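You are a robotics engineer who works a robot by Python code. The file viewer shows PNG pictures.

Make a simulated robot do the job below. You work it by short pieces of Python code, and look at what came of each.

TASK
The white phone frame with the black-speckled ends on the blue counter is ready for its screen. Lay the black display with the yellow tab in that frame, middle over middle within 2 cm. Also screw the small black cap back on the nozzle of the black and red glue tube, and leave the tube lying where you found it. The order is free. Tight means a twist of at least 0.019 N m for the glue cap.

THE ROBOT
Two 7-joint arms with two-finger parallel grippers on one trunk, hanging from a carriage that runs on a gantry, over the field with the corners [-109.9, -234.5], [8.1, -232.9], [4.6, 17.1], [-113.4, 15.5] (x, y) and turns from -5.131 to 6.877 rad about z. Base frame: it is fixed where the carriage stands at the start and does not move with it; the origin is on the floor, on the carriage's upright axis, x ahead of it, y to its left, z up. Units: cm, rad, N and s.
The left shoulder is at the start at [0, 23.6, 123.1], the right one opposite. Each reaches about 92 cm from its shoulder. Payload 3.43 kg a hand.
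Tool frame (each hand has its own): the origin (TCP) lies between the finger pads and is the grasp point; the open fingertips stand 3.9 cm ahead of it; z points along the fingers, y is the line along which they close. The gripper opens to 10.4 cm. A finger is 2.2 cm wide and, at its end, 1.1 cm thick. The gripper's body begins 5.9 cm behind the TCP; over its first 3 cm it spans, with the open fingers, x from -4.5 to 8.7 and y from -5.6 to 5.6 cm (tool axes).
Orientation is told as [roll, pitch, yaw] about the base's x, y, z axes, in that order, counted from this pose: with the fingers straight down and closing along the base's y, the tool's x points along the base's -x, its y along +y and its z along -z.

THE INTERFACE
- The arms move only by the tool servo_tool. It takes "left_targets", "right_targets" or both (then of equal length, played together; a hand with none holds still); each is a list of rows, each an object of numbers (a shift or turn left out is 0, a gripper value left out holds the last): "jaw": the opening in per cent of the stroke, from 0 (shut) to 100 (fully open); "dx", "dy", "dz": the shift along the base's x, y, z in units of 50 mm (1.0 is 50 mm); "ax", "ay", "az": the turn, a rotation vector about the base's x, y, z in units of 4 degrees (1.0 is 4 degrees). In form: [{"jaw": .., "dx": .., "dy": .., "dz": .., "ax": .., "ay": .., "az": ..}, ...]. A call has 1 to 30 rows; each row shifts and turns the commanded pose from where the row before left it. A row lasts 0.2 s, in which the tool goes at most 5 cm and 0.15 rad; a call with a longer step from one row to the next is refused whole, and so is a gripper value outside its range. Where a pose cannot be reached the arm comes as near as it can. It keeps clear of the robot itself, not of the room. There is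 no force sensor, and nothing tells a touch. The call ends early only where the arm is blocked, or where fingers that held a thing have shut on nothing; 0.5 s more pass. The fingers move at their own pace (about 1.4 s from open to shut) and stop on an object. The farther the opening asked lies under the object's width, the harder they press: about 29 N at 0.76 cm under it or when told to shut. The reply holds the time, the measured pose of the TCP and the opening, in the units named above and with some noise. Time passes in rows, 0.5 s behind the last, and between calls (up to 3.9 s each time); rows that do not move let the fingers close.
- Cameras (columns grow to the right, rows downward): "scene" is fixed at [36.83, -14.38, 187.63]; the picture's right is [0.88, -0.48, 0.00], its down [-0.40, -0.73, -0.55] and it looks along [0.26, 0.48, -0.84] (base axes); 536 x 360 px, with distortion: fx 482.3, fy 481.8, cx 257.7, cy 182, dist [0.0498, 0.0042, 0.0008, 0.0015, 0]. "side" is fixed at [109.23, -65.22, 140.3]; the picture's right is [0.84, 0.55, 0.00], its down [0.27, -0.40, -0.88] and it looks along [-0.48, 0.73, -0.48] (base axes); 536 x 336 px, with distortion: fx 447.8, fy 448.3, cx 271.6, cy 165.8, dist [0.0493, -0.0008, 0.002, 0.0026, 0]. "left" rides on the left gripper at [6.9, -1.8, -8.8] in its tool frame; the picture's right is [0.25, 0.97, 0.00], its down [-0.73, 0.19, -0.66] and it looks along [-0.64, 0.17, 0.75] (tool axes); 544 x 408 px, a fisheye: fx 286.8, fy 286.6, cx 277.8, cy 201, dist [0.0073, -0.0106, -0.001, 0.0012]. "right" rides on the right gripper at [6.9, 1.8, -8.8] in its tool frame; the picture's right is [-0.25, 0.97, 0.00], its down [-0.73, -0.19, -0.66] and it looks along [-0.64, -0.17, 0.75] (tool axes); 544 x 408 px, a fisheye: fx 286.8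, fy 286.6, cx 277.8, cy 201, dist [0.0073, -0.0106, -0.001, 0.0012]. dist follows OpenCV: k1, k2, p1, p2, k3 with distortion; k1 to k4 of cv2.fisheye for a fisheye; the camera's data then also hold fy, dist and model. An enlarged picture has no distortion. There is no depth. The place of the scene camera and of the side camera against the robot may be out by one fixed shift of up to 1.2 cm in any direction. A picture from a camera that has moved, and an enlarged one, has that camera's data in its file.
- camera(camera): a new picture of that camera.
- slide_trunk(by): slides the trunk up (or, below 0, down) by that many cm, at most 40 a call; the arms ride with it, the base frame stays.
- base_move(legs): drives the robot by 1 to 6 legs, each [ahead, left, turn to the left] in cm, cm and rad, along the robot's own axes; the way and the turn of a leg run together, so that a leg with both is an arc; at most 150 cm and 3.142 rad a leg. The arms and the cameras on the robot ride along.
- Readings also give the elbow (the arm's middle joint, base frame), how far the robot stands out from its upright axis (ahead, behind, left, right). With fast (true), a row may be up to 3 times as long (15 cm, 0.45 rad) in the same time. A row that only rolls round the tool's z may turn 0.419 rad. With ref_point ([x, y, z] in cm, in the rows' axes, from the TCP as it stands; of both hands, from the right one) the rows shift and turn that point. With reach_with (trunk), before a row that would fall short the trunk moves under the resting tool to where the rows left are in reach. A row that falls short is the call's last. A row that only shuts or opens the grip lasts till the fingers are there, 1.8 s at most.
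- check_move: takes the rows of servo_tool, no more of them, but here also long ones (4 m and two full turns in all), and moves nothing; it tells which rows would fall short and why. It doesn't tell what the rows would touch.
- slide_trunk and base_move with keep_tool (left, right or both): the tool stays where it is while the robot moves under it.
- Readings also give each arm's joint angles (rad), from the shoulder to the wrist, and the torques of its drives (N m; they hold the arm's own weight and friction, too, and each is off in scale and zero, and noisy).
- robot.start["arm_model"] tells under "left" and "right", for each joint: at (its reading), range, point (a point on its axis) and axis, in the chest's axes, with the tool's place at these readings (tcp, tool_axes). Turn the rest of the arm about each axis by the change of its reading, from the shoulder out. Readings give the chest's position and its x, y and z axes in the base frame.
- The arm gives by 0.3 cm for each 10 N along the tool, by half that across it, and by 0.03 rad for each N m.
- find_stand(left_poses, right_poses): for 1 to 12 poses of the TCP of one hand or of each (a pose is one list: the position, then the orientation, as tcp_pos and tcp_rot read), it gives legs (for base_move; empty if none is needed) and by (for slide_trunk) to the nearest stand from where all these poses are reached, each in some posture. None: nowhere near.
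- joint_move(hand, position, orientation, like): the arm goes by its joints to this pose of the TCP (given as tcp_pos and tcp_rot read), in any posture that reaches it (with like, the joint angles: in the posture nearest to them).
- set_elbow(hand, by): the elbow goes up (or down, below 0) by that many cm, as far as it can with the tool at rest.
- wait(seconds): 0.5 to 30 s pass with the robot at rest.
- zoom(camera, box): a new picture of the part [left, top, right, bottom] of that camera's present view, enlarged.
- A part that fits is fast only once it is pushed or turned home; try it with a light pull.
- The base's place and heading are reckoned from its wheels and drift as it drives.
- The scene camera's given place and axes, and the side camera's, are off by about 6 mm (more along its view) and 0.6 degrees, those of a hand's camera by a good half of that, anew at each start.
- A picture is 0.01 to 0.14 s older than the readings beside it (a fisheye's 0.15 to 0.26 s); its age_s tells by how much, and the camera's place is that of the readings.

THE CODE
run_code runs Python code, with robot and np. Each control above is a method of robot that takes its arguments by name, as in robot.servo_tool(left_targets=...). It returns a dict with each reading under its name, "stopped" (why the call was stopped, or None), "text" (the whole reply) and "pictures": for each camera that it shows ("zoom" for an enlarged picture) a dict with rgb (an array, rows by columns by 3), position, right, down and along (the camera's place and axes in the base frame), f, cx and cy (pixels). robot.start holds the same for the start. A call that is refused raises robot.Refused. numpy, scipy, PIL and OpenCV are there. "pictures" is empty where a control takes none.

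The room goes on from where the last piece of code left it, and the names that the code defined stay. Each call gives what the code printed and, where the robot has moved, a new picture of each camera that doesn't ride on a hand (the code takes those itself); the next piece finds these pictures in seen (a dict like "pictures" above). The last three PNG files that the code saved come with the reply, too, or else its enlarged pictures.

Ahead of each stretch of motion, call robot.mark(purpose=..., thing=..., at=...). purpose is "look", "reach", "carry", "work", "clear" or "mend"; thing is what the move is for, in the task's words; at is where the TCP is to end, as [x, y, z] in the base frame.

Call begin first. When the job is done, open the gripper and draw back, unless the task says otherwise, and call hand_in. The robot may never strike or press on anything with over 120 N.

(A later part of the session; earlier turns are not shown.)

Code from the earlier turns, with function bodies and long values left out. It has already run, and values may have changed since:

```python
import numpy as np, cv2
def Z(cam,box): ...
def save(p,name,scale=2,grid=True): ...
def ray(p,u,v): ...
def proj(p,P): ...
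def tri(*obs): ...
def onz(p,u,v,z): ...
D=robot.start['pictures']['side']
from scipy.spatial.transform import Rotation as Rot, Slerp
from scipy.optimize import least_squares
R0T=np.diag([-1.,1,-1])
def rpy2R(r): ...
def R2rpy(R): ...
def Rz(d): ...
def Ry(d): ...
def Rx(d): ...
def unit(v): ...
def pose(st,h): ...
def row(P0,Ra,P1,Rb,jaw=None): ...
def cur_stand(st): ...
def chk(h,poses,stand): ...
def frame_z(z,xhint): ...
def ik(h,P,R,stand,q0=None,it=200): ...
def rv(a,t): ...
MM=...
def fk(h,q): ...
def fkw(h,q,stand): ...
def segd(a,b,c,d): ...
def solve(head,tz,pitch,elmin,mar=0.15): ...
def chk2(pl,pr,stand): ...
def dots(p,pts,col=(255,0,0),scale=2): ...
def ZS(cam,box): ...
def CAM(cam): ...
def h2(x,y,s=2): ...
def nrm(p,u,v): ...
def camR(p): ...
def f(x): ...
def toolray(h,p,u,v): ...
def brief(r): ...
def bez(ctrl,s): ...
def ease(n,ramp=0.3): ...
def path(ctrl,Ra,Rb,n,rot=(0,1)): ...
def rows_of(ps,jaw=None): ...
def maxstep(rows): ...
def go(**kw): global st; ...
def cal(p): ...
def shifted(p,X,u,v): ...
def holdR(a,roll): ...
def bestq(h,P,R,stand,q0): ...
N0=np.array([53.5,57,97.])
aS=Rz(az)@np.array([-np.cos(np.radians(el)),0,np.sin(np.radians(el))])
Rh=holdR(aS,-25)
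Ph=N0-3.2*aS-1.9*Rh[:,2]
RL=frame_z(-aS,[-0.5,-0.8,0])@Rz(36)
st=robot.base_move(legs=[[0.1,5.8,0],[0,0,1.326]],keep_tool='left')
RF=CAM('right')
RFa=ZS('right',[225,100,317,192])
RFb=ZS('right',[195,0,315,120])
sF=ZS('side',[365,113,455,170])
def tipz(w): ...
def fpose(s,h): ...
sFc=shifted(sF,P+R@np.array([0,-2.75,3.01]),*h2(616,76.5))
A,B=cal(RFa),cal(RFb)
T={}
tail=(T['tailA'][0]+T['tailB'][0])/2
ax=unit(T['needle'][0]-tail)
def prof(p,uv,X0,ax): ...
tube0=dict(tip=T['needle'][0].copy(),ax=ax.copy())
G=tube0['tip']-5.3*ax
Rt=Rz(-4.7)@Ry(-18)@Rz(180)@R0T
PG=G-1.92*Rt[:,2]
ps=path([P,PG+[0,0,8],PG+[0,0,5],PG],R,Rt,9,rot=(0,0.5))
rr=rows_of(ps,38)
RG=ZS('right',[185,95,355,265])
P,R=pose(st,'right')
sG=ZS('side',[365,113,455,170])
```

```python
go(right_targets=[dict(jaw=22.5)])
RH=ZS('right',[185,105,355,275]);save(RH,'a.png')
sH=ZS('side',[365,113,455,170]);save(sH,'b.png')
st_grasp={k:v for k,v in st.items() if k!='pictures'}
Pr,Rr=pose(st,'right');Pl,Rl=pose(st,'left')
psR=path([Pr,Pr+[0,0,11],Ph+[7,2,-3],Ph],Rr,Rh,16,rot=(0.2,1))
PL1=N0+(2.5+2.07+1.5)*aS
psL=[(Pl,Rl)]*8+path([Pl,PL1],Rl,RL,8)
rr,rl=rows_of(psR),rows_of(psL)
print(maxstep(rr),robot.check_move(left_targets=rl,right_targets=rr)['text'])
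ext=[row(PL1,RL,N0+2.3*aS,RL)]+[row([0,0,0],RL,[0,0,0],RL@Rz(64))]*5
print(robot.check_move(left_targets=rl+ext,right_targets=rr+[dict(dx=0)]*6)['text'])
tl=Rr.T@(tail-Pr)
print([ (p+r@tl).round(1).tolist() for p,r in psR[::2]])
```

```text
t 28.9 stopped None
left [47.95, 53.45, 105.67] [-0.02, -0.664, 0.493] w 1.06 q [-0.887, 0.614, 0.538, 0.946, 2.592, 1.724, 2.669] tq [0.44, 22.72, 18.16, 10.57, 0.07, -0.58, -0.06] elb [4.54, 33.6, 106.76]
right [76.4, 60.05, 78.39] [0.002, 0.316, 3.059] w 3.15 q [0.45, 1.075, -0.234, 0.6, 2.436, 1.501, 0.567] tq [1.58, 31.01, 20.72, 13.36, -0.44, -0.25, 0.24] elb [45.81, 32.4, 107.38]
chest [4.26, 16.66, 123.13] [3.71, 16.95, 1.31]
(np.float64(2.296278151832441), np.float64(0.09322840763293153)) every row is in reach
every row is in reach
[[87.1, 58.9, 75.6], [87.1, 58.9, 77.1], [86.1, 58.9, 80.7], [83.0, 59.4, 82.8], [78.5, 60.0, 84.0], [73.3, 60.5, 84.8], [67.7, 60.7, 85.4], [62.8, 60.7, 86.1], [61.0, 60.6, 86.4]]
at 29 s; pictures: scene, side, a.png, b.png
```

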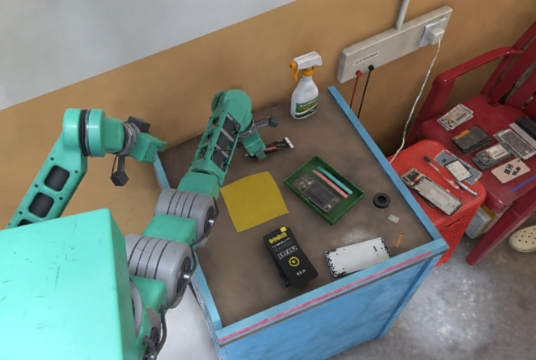

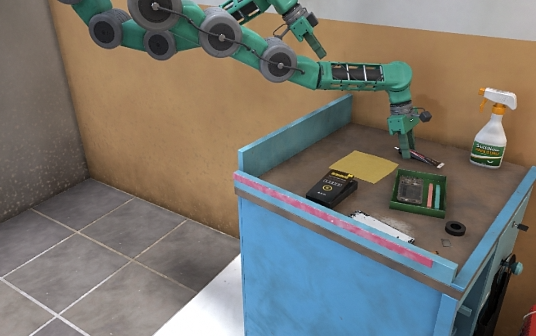

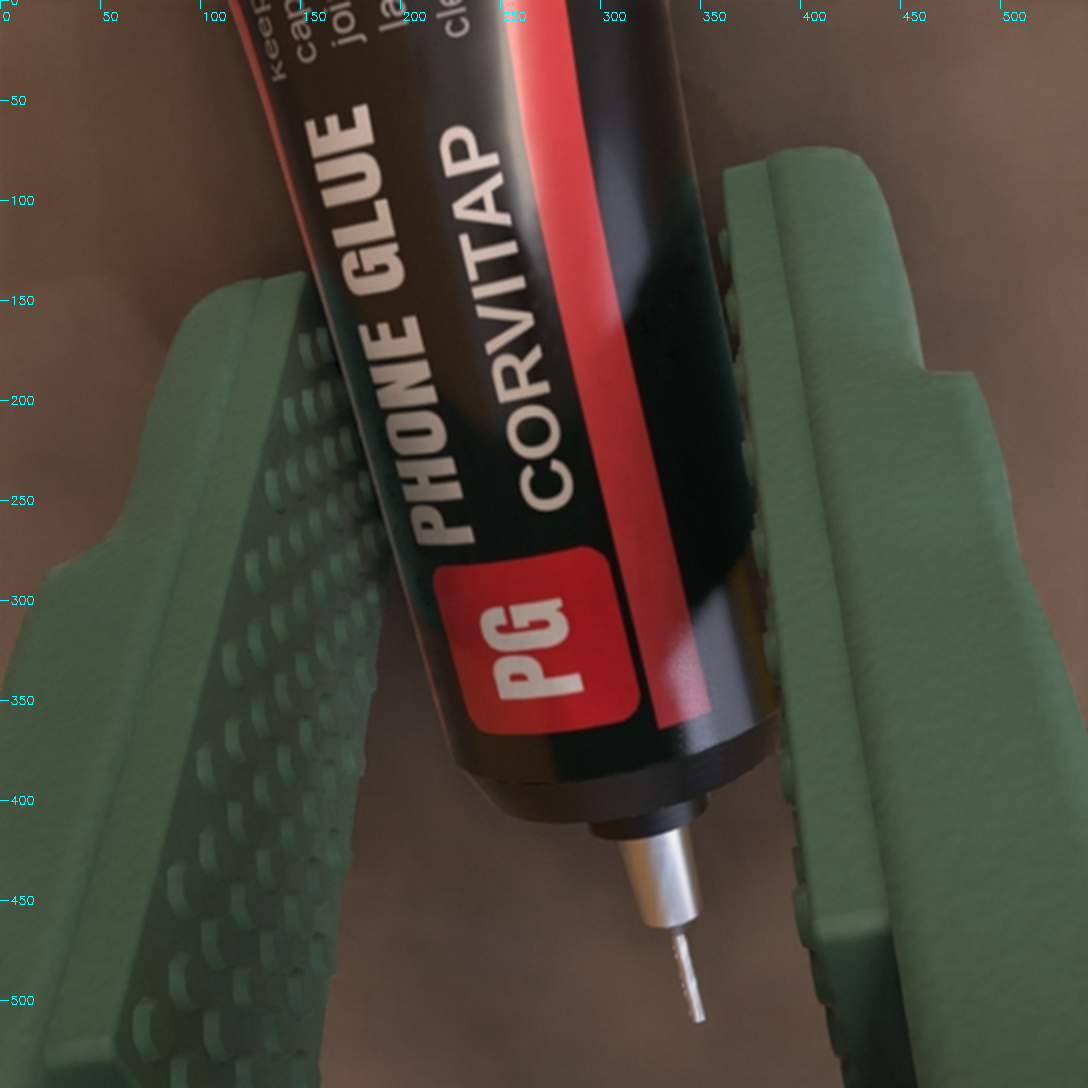

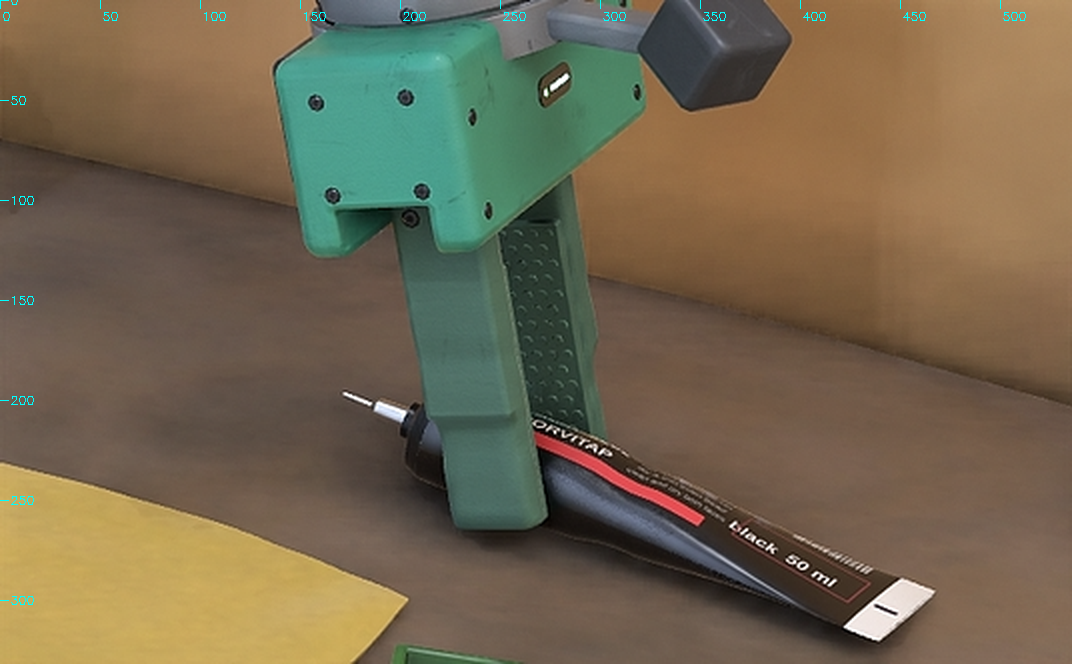

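```python
robot.mark(purpose='carry',thing='black and red glue tube',at=Ph.round(1).tolist())
go(left_targets=rl,right_targets=rr)
RI=ZS('right',[185,105,355,275]);save(RI,'a.png')
RIf=CAM('right')
LI=ZS('left',[212,50,362,200]);save(LI,'b.png')
u,v=proj(D,N0)[0];sI=ZS('side',[u-45,v-32,u+45,v+25]);save(sI,'c.png')
print(st['text'][-420:])
```

```text
t 31.0 stopped stopped in row 9 (right hand): the held thing left the tool; the commanded pose is now the measured one
left [47.98, 53.4, 105.53] [-0.02, -0.664, 0.493] w 1.06 q [-0.887, 0.614, 0.536, 0.946, 2.592, 1.721, 2.67] tq [0.48, 22.4, 18.14, 11.12, 0.01, -0.51, -0.07] elb [4.54, 33.6, 106.76]
right [68.51, 59.25, 90.61] [-0.09, -0.035, -3.113] w 2.37 q [0.476, 0.813, 0.003, 1.075, 2.358, 2.349, -0.04] tq [1.64, 29.74, 20.19, 13.59, 0.03, 0.11, 0.24] elb [44.36, 30.01, 103.73]
chest [4.27, 16.66, 123.13] [3.71, 16.95, 1.31]
 -0.349]
right joints allow a turn about the tool's z of: [2.967, -2.967]
trunk travel left (down, up): [-24.4, 39.6]
robot x, y, heading: [3.71, 16.95, 1.31]
stands out: [63.2, 10.0, 33.6, 61.5]
chest position: [4.27, 16.66, 123.13]
chest axes: [[0.255, 0.9669, 0.0], [-0.9669, 0.255, -0.0001], [-0.0001, 0.0, 1.0]]
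stopped in row 9 (right hand): the held thing left the tool; the commanded pose is now the measured one
at 31 s; pictures: scene, side, a.png, b.png, c.png
```

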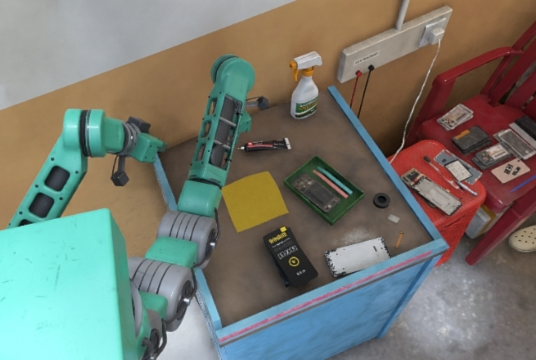

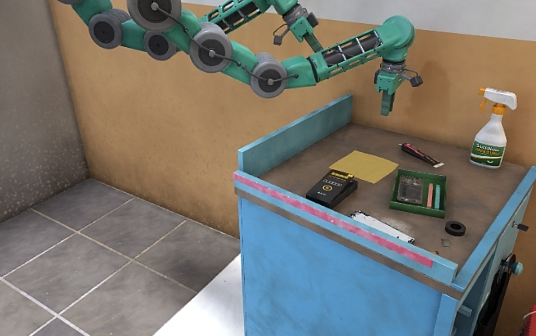

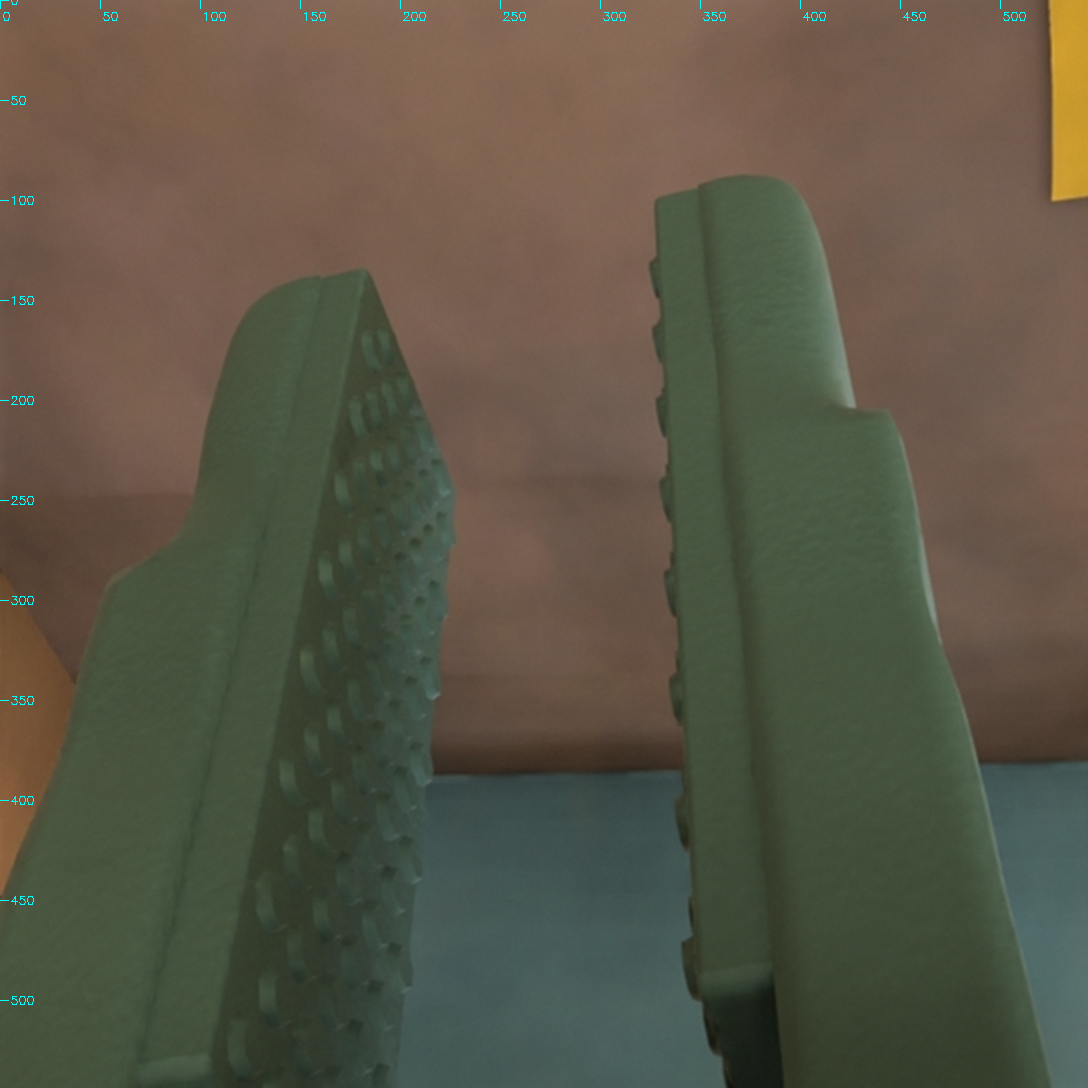

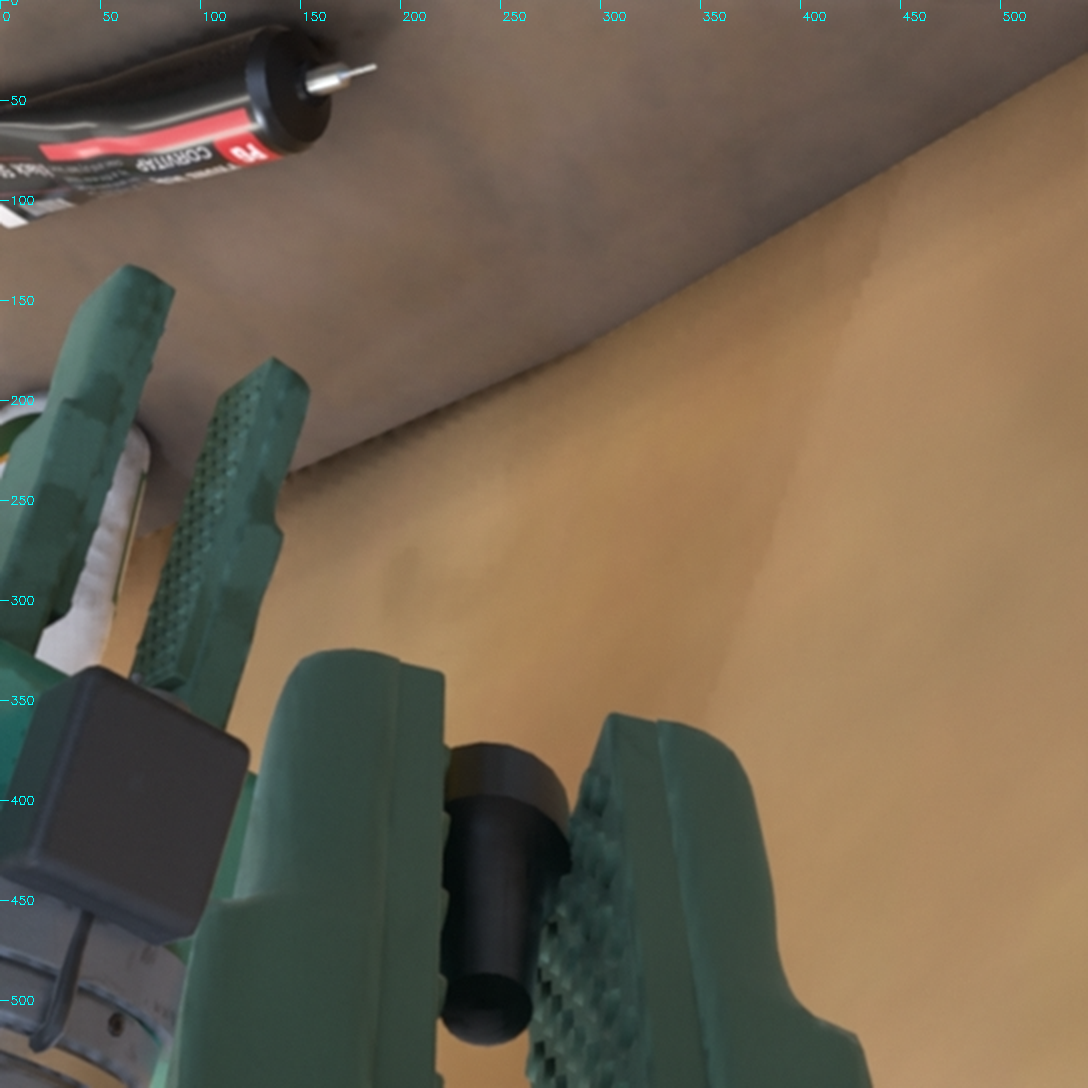

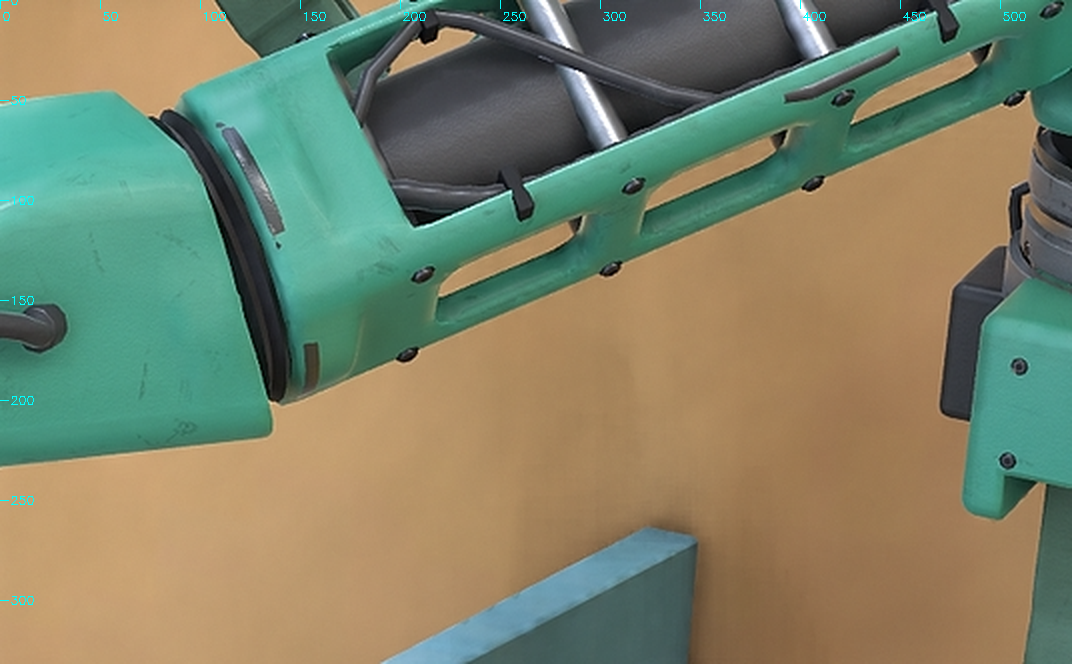

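```python
sJ=ZS('side',[380,128,460,179]);save(sJ,'a.png')
cJ=ZS('scene',[228,122,303,172]);save(cJ,'b.png')
LJ=ZS('left',[175,20,275,110]);save(LJ,'c.png')
```

```text
at 31 s; pictures: a.png, b.png, c.png
```

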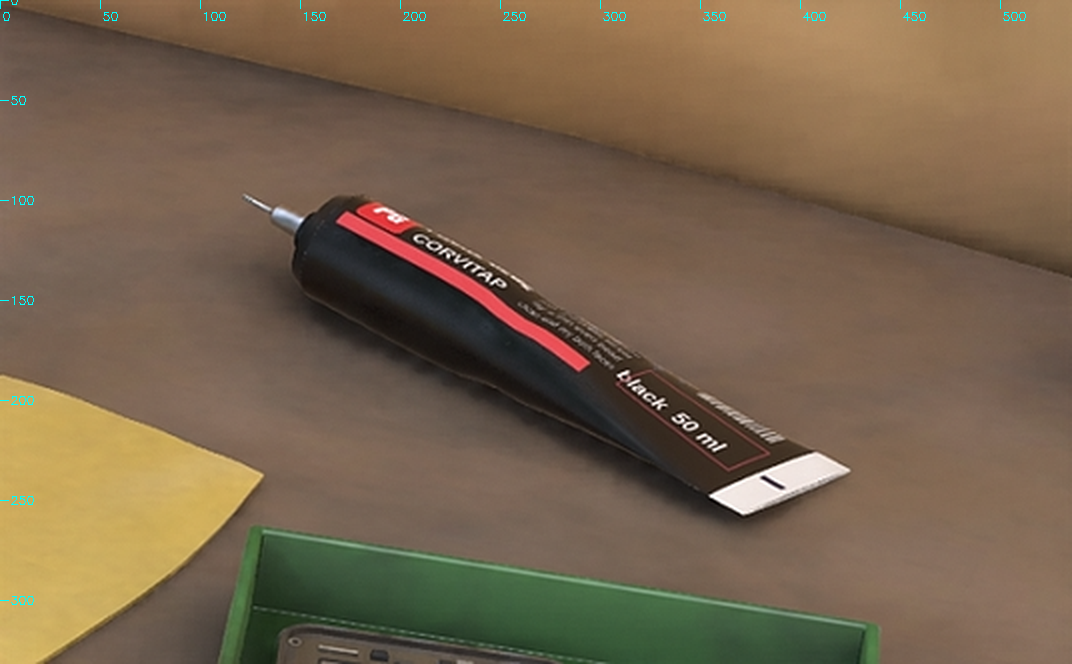

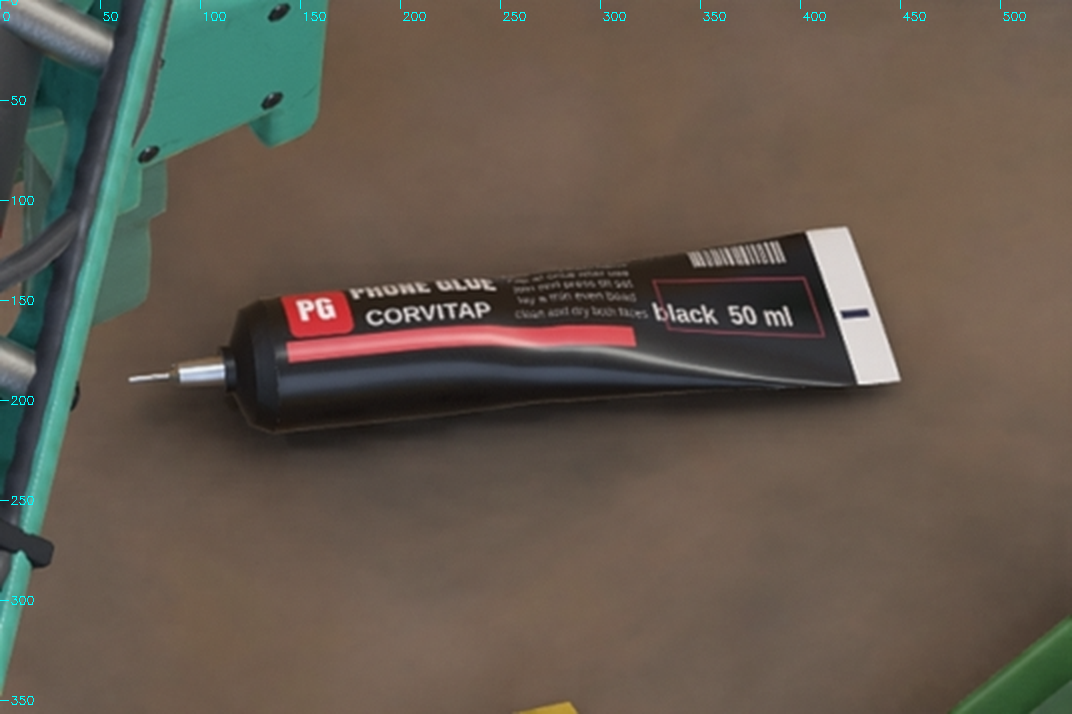

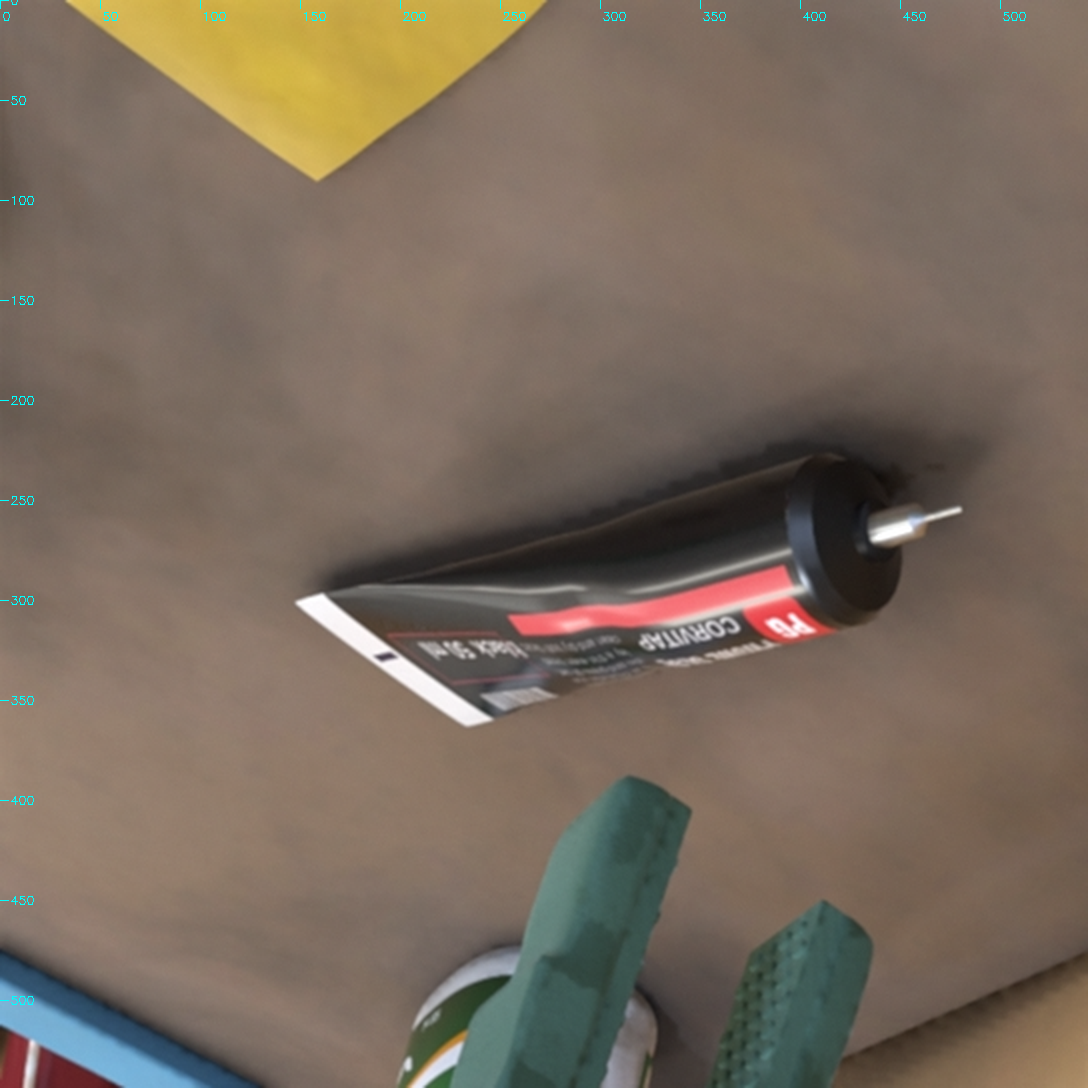

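```python
CL=np.array([76.25,53.28,75.5])
sJc=shifted(sJ,CL,*h2(264,474));cJc=shifted(cJ,CL,*h2(570,701));LJc=shifted(cal(LJ),CL,*h2(318,182))
T2={}
for nm,a_,b_,c_ in (('needle',(243,195),(128,380),(963,509)),('tailA',(851,469),(848,227),(468,727)),('tailB',(744,516),(901,381),(295,602)),('red1',(336,221),(289,364),(782,565))):
    T2[nm]=tri((sJc,*h2(*a_)),(cJc,*h2(*b_)),(LJc,*h2(*c_)));print(nm,T2[nm],tri((sJc,*h2(*a_)),(cJc,*h2(*b_))))
tail2=(T2['tailA'][0]+T2['tailB'][0])/2;ax2=unit(T2['needle'][0]-tail2);print(ax2,np.degrees(np.arcsin(ax2[2])),np.degrees(np.arctan2(-ax2[1],-ax2[0])))
print('side profile')
for uv in [(303,292),(400,343),(490,383),(600,436),(690,483),(360,196),(450,238),(530,282),(620,342),(700,388)]:
    print(uv,prof(sJc,uv,T2['needle'][0],ax2))
print('top profile')
for uv in [(790,1080),(765,950),(740,800),(722,650),(705,500),(690,350),(674,205),(560,1080),(525,950),(482,825),(425,670),(365,510),(305,342)]:
    print(uv,prof(cal(RFb),uv,tube0['tip'],tube0['ax']))
# where was the tube's axis in the right tool frame at the failed grasp
for uv in [(700,1021),(655,833)]:
    c,d=toolray('right',RH,*h2(*uv));print(c+d*(0-c[1])/d[1])
for uv in [(306,272),(723,170)]:
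    c,d=toolray('right',RH,*h2(*uv));print(c+d*(1.055-c[0])/d[0])
Pg,Rg=pose(st_grasp,'right');sHc=dict(sH,cx=sFc['cx'],cy=sFc['cy'])
print(proj(sHc,[Pg+Rg@np.array([1.055,1.62,2.61]),Pg+Rg@np.array([1.0,2.5,2.61]),Pg+Rg@np.array([-1.0,2.5,2.61])])*2)
print([Rg.T@(tube0['tip']-s*tube0['ax']-Pg) for s in (0,4,5.3,6.5)])
```

```text
shift px 1.9256861599693593 -11.76271305377415
shift px 18.327653309907703 23.072461142441284
shift px -3.8523455345513185 9.678114269918865
needle (array([71.78, 63.51, 77.14]), [0.09, 0.09, 0.03]) (array([71.77, 63.57, 77.1 ]), [0.09, 0.09])
tailA (array([87.28, 61.08, 75.33]), [0.1, 0.05, 0.11]) (array([87.29, 61.17, 75.33]), [0.05, 0.05])
tailB (array([86.  , 56.8 , 75.75]), [0.07, 0.06, 0.09]) (array([86.02, 56.9 , 75.71]), [0.03, 0.03])
red1 (array([74.56, 61.77, 77.91]), [0.11, 0.1, 0.05]) (array([74.56, 61.85, 77.87]), [0.1, 0.1])
[-0.951  0.292  0.102] 5.875894236167588 -17.09460037085952
side profile
(303, 292) (np.float64(2.72), np.float64(-1.29))
(400, 343) (np.float64(5.54), np.float64(-1.25))
(490, 383) (np.float64(8.0), np.float64(-1.07))
(600, 436) (np.float64(10.98), np.float64(-0.94))
(690, 483) (np.float64(13.4), np.float64(-0.9))
(360, 196) (np.float64(2.73), np.float64(1.35))
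(450, 238) (np.float64(5.28), np.float64(1.47))
(530, 282) (np.float64(7.57), np.float64(1.43))
(620, 342) (np.float64(10.22), np.float64(1.17))
(700, 388) (np.float64(12.44), np.float64(1.1))
top profile
(790, 1080) (np.float64(5.48), np.float64(-1.38))
(765, 950) (np.float64(7.03), np.float64(-1.42))
(740, 800) (np.float64(8.74), np.float64(-1.52))
(722, 650) (np.float64(10.36), np.float64(-1.69))
(705, 500) (np.float64(11.9), np.float64(-1.87))
(690, 350) (np.float64(13.38), np.float64(-2.06))
(674, 205) (np.float64(14.75), np.float64(-2.22))
(560, 1080) (np.float64(6.15), np.float64(1.4))
(525, 950) (np.float64(7.71), np.float64(1.42))
(482, 825) (np.float64(9.18), np.float64(1.54))
(425, 670) (np.float64(10.94), np.float64(1.73))
(365, 510) (np.float64(12.68), np.float64(1.94))
(305, 342) (np.float64(14.41), np.float64(2.11))
[-4.724  0.    -0.36 ]
[-3.245  0.     0.389]
[ 1.055 -1.565  2.553]
[1.055 1.587 2.573]
[[549.221 514.216]
 [533.442 526.702]
 [460.883 526.47 ]]
[array([-4.885,  0.233, -0.334]), array([-1.228,  0.227,  1.287]), array([-0.04 ,  0.225,  1.814]), array([1.057, 0.223, 2.301])]
at 31 s; pictures: none, as the robot has not moved
```

```python
def solve(head,tz,pitch,elmin,mar=0.15,j1=-1.0):
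    stand=(4.26,16.66,tz,head)
    at=np.array([-np.cos(np.radians(pitch+6)),0,-np.sin(np.radians(pitch+6))])
    def parts(x):
        pr,Rr,ptr=fkw('right',x[:7],stand);pl,Rl,ptl=fkw('left',x[7:],stand)
        a=Rr@at;N=pr+Rr[:,2]*1.4+1.8*a
        return pr,Rr,ptr,pl,Rl,ptl,a,N
    def cost(x):
        pr,Rr,ptr,pl,Rl,ptl,a,N=parts(x)
        c=np.r_[(pl+2.5*Rl[:,2]-N)*3,(Rl[:,2]+a)*150,0.03*(N-[74,58,85])]
        pen=[max(0,elmin-np.degrees(np.arcsin(a[2]))),max(0,ptr[5][1]-63),max(0,ptl[5][1]-63),max(0,N[1]-62),max(0,93-N[2]),max(0,99-ptr[3][2]),
             max(0,19-segd(ptr[3],ptr[5],pl-7*Rl[:,2],ptl[5])),max(0,22-segd(ptr[1],ptr[3],ptl[3],ptl[5])),30*max(0,j1-x[7]),0.1*(x[13]-2.75)]
        return np.r_[c,pen]
    lo=np.r_[MM['right']['rng'][:,0],MM['left']['rng'][:,0]]+mar;hi=np.r_[MM['right']['rng'][:,1],MM['left']['rng'][:,1]]-mar
    x0=np.clip(np.r_[0.4,0.4,0.6,0.9,2.2,2.6,-0.4,-0.8,0.9,0.2,1.0,2.5,2.2,2.1],lo+1e-3,hi-1e-3)
    s=least_squares(cost,x0,bounds=(lo,hi),max_nfev=150)
    pr,Rr,ptr,pl,Rl,ptl,a,N=parts(s.x)
    print(head,tz,pitch,elmin,'N',N.round(1),'a',a.round(2),'Rz',Rr[:,2].round(2),'res',np.linalg.norm(s.fun[:6]).round(2),s.fun[9:].round(1),'\n   qR',s.x[:7].round(2),'qL',s.x[7:].round(2))
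    return s.x
tip2=T2['needle'][0]
for head,tz,pitch in ((80,115,10),(84,120,10),(87,123.1,10)):
    Rt2=Rz(-17.1)@Ry(-pitch)@Rz(180)@R0T;G2=tip2-3.9*ax2
    q,e,pts=ik('right',G2-1.4*Rt2[:,2],Rt2,(4.26,16.66,tz,head),st['right_joint angles']);print('grasp',q.round(2),e,'dist',np.linalg.norm(pts[5]-pts[1]).round(1),pts[5])
    solve(head,tz,pitch,42,0.17)
```

```text
grasp [ 0.54  1.1  -0.17  0.69  2.38  1.88  0.55] 0.0 dist 69.3 [71.697 63.525 99.245]
80 115 10 42 N [39.9 59.7 94.1] a [-0.64 -0.37  0.67] Rz [-0.54  0.22 -0.81] res 0.07 [0.  0.  0.  0.  0.  0.  0.2 0.  0.  0. ] 
   qR [ 0.37 -0.15  1.49  0.66  2.69  2.69 -0.09] qL [-0.79  0.69 -0.23  1.77  2.69  1.68  2.78]
grasp [ 0.62  1.04 -0.19  0.7   2.43  1.78  0.6 ] 0.0 dist 69.3 [71.696 63.524 99.245]
84 120 10 42 N [36.1 56.3 95.3] a [-0.63 -0.39  0.67] Rz [-0.55  0.21 -0.81] res 0.07 [0.  0.  0.  0.  0.  0.  0.2 0.  0.  0. ] 
   qR [ 0.42 -0.48  1.49  1.    2.69  2.69 -0.09] qL [-0.86  0.53 -0.23  1.91  2.69  1.65  2.78]
grasp [ 0.69  1.   -0.2   0.7   2.46  1.71  0.63] 0.01 dist 69.3 [71.693 63.52  99.247]
87 123.1 10 42 N [34.  55.  97.4] a [-0.63 -0.4   0.67] Rz [-0.55  0.2  -0.81] res 0.07 [0.  0.  0.  0.  0.  0.  0.2 0.  0.  0. ] 
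   qR [ 0.46 -0.63  1.49  1.15  2.69  2.69 -0.09] qL [-0.89  0.47 -0.23  1.98  2.69  1.65  2.78]
at 31 s; pictures: none, as the robot has not moved
```

```python
for tz in (117,121,125):
    solve(75.2,tz,11,40,0.17)
Rt2=Rz(-17.1)@Ry(-11)@Rz(180)@R0T;G2=tip2-3.9*ax2
PG2=G2-1.45*Rt2[:,2];print(G2,PG2)
Pr,Rr=pose(st,'right')
PH2=PG2+[0,0,17.5]
ps=path([Pr,PH2],Rr,Rt2,7);rr=rows_of(ps,44)
print(maxstep(rr),robot.check_move(right_targets=rr+[dict(dz=-3.6/5)])['text'])
print(robot.check_move(right_targets=rr+[dict(dz=-3.6/5,dy=0.25/5,dx=0.2/5)])['text'])
q,e,pts=ik('right',PG2,Rt2,(4.26,16.66,109.1,75.2),st['right_joint angles']);print(q,e,pts,np.linalg.norm(pts[5]-pts[1]))
```

```text
75.2 117 11 40 N [43.8 59.5 96.2] a [-0.59 -0.22  0.78] Rz [-0.6   0.15 -0.79] res 0.07 [0.  0.  0.  0.  0.  0.  0.2 0.  0.  0. ] 
   qR [ 0.34  0.16  1.49  0.2   2.69  2.69 -0.06] qL [-0.73  0.87 -0.23  1.56  2.69  1.86  2.77]
75.2 121 11 40 N [42.9 58.7 97.9] a [-0.57 -0.19  0.8 ] Rz [-0.62  0.11 -0.78] res 0.07 [0.  0.  0.  0.  0.  0.  0.2 0.  0.  0. ] 
   qR [ 0.34  0.11  1.49  0.2   2.69  2.69 -0.06] qL [-0.73  0.83 -0.23  1.57  2.69  1.88  2.77]
75.2 125 11 40 N [42.1 57.9 99.7] a [-0.54 -0.17  0.82] Rz [-0.64  0.08 -0.76] res 0.07 [0.  0.  0.  0.  0.  0.  0.2 0.  0.  0. ] 
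   qR [ 0.33  0.07  1.49  0.2   2.69  2.69 -0.06] qL [-0.73  0.79 -0.23  1.58  2.69  1.9   2.77]
[75.488 62.37  76.741] [75.224 62.451 78.164]
(np.float64(1.6253450912325866), np.float64(0.07466357395447173)) every row is in reach
every row is in reach
[ 0.437  1.229 -0.164  0.607  2.33   1.948  0.528] 0.0 [[ 27.067  10.634 119.38 ]
 [ 27.067  10.634 109.1  ]
 [ 36.826  22.332 103.682]
 [ 47.062  34.594  99.143]
 [ 54.985  44.091  96.636]
 [ 71.312  63.642  99.221]
 [ 72.582  63.258  92.348]] 69.75030621256496
at 31 s; pictures: scene, side
```

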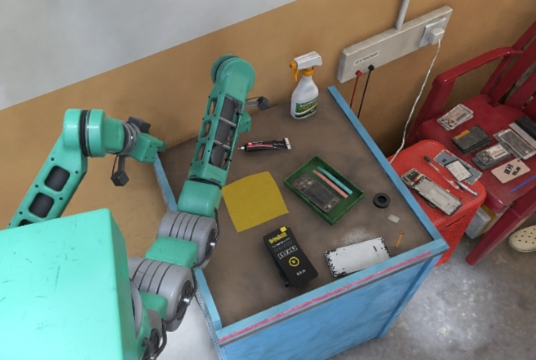

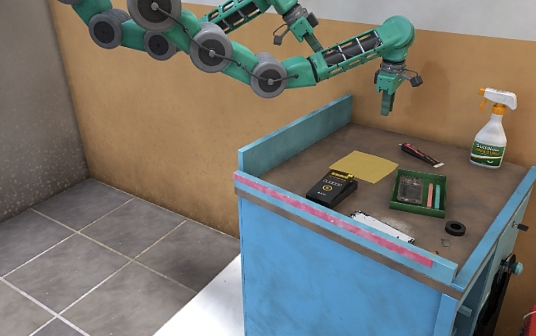

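```python
PH2=PG2+[0,0,15.5]
ps=path([Pr,PH2],Rr,Rt2,7);rr=rows_of(ps,44)
robot.mark(purpose='mend',thing='black and red glue tube',at=PG2.round(1).tolist())
go(right_targets=rr)
RK=CAM('right')
u,v=proj(cal(RK),tip2-4*ax2)[0];RKa=ZS('right',[u-46,v-40,u+46,v+52])
u,v=proj(cal(RK),tip2-12*ax2)[0];RKb=ZS('right',[u-46,max(0,v-52),u+46,v+40])
save(dots(cal(RKa),[tip2,tip2-3.9*ax2,tip2-7*ax2]),'a.png');save(dots(cal(RKb),[T2['tailA'][0],T2['tailB'][0]]),'b.png')
```

```text
t 32.8 stopped None
left [47.97, 53.41, 105.53] [-0.02, -0.664, 0.493] w 1.06 q [-0.887, 0.614, 0.536, 0.946, 2.592, 1.721, 2.67] tq [0.27, 22.79, 17.44, 10.5, -0.01, -0.48, -0.04] elb [4.54, 33.6, 106.76]
right [75.07, 62.7, 93.66] [0.004, 0.191, 2.841] w 4.54 q [0.436, 1.234, -0.143, 0.611, 2.306, 1.995, 0.501] tq [0.74, 32.56, 21.91, 13.72, -0.4, -0.15, 0.15] elb [47.36, 34.89, 113.6]
chest [4.26, 16.67, 123.13] [3.71, 16.95, 1.31]
at 33 s; pictures: scene, side, a.png, b.png
```

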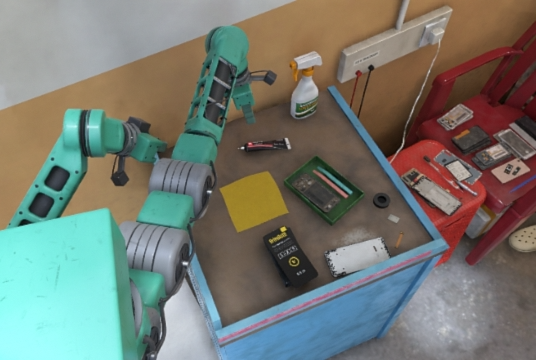

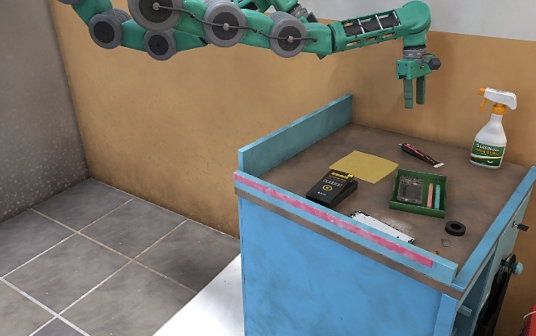

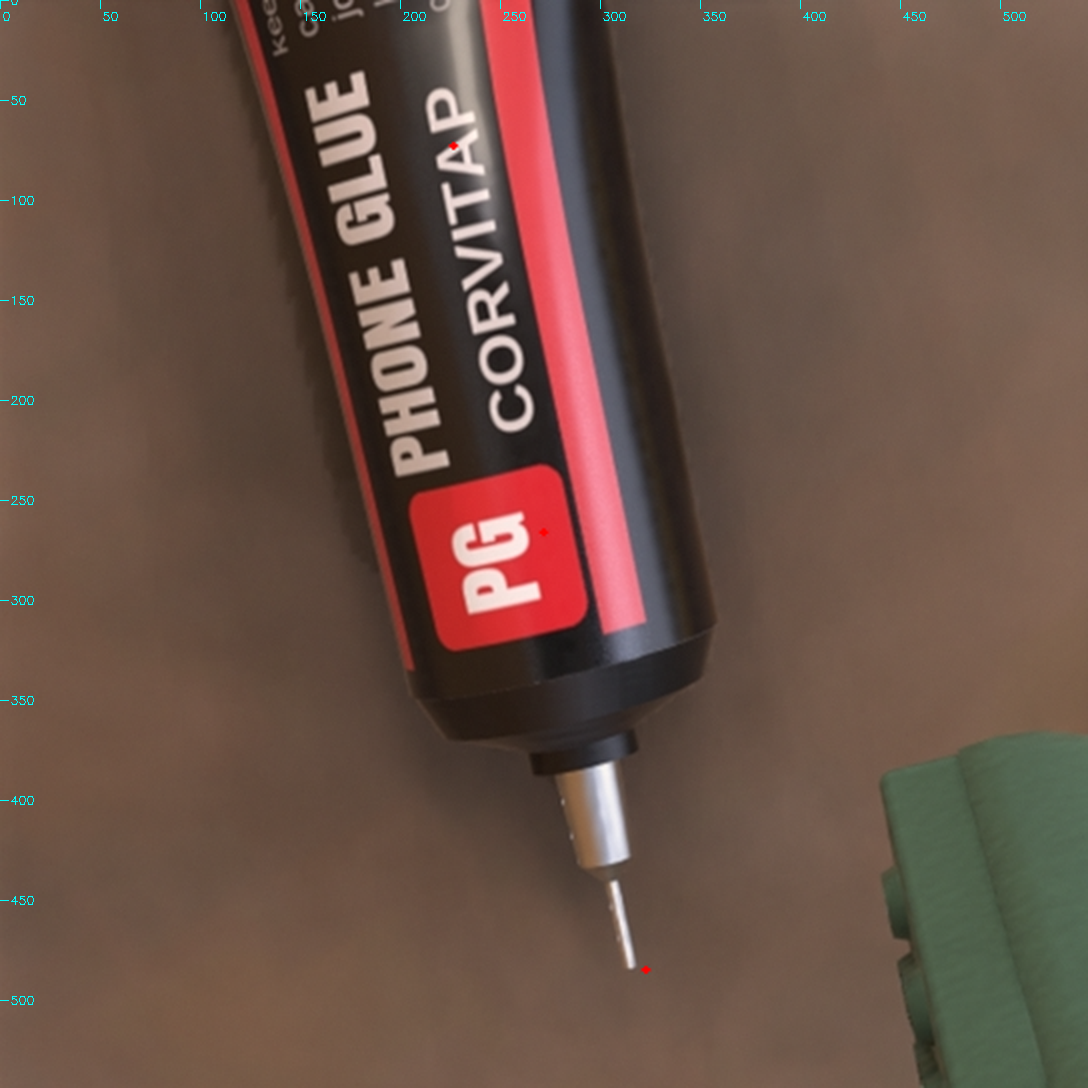

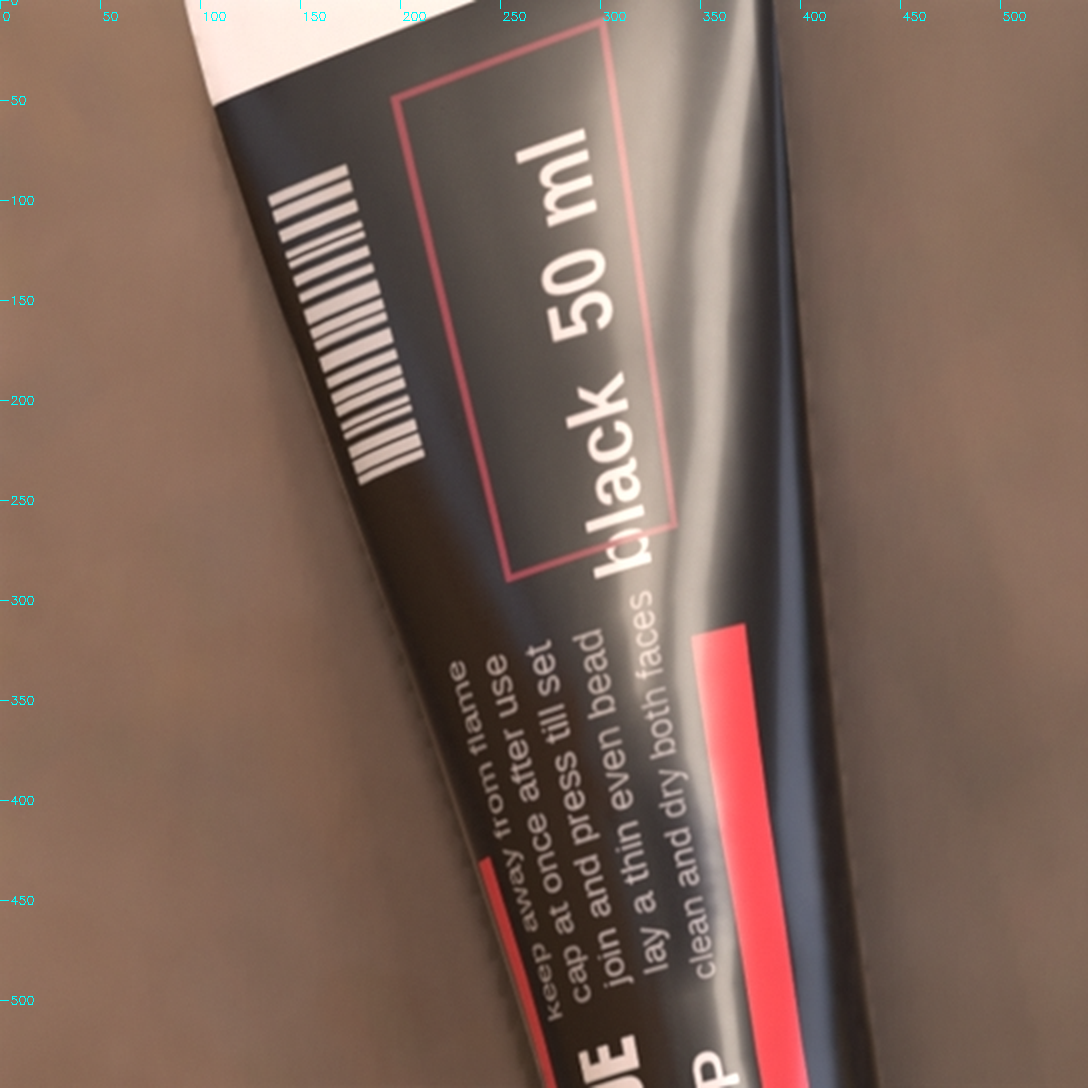

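```python
st=robot.slide_trunk(by=-14);brief(st)
RL1=ZS('right',[185,80,355,250]);save(dots(cal(RL1),[tip2,G2]),'a.png')
sL=ZS('side',[380,128,460,179]);save(sL,'b.png')
LL=CAM('left');save(LL,'c.png')
```

```text
t 35.0 stopped None
left [47.98, 53.46, 91.56] [-0.019, -0.662, 0.492] w 1.06 q [-0.887, 0.611, 0.543, 0.941, 2.594, 1.721, 2.672] tq [0.47, 21.09, 18.48, 10.64, 0.08, -0.57, 0.01] elb [4.95, 33.47, 92.94]
right [75.11, 62.69, 79.82] [0.003, 0.191, 2.841] w 4.54 q [0.436, 1.269, -0.222, 0.661, 2.304, 2.0, 0.497] tq [1.68, 33.09, 21.07, 13.62, -0.3, -0.2, 0.28] elb [47.57, 34.5, 99.46]
chest [4.23, 16.77, 109.2] [3.72, 16.96, 1.31]
at 35 s; pictures: scene, side, a.png, b.png, c.png
```

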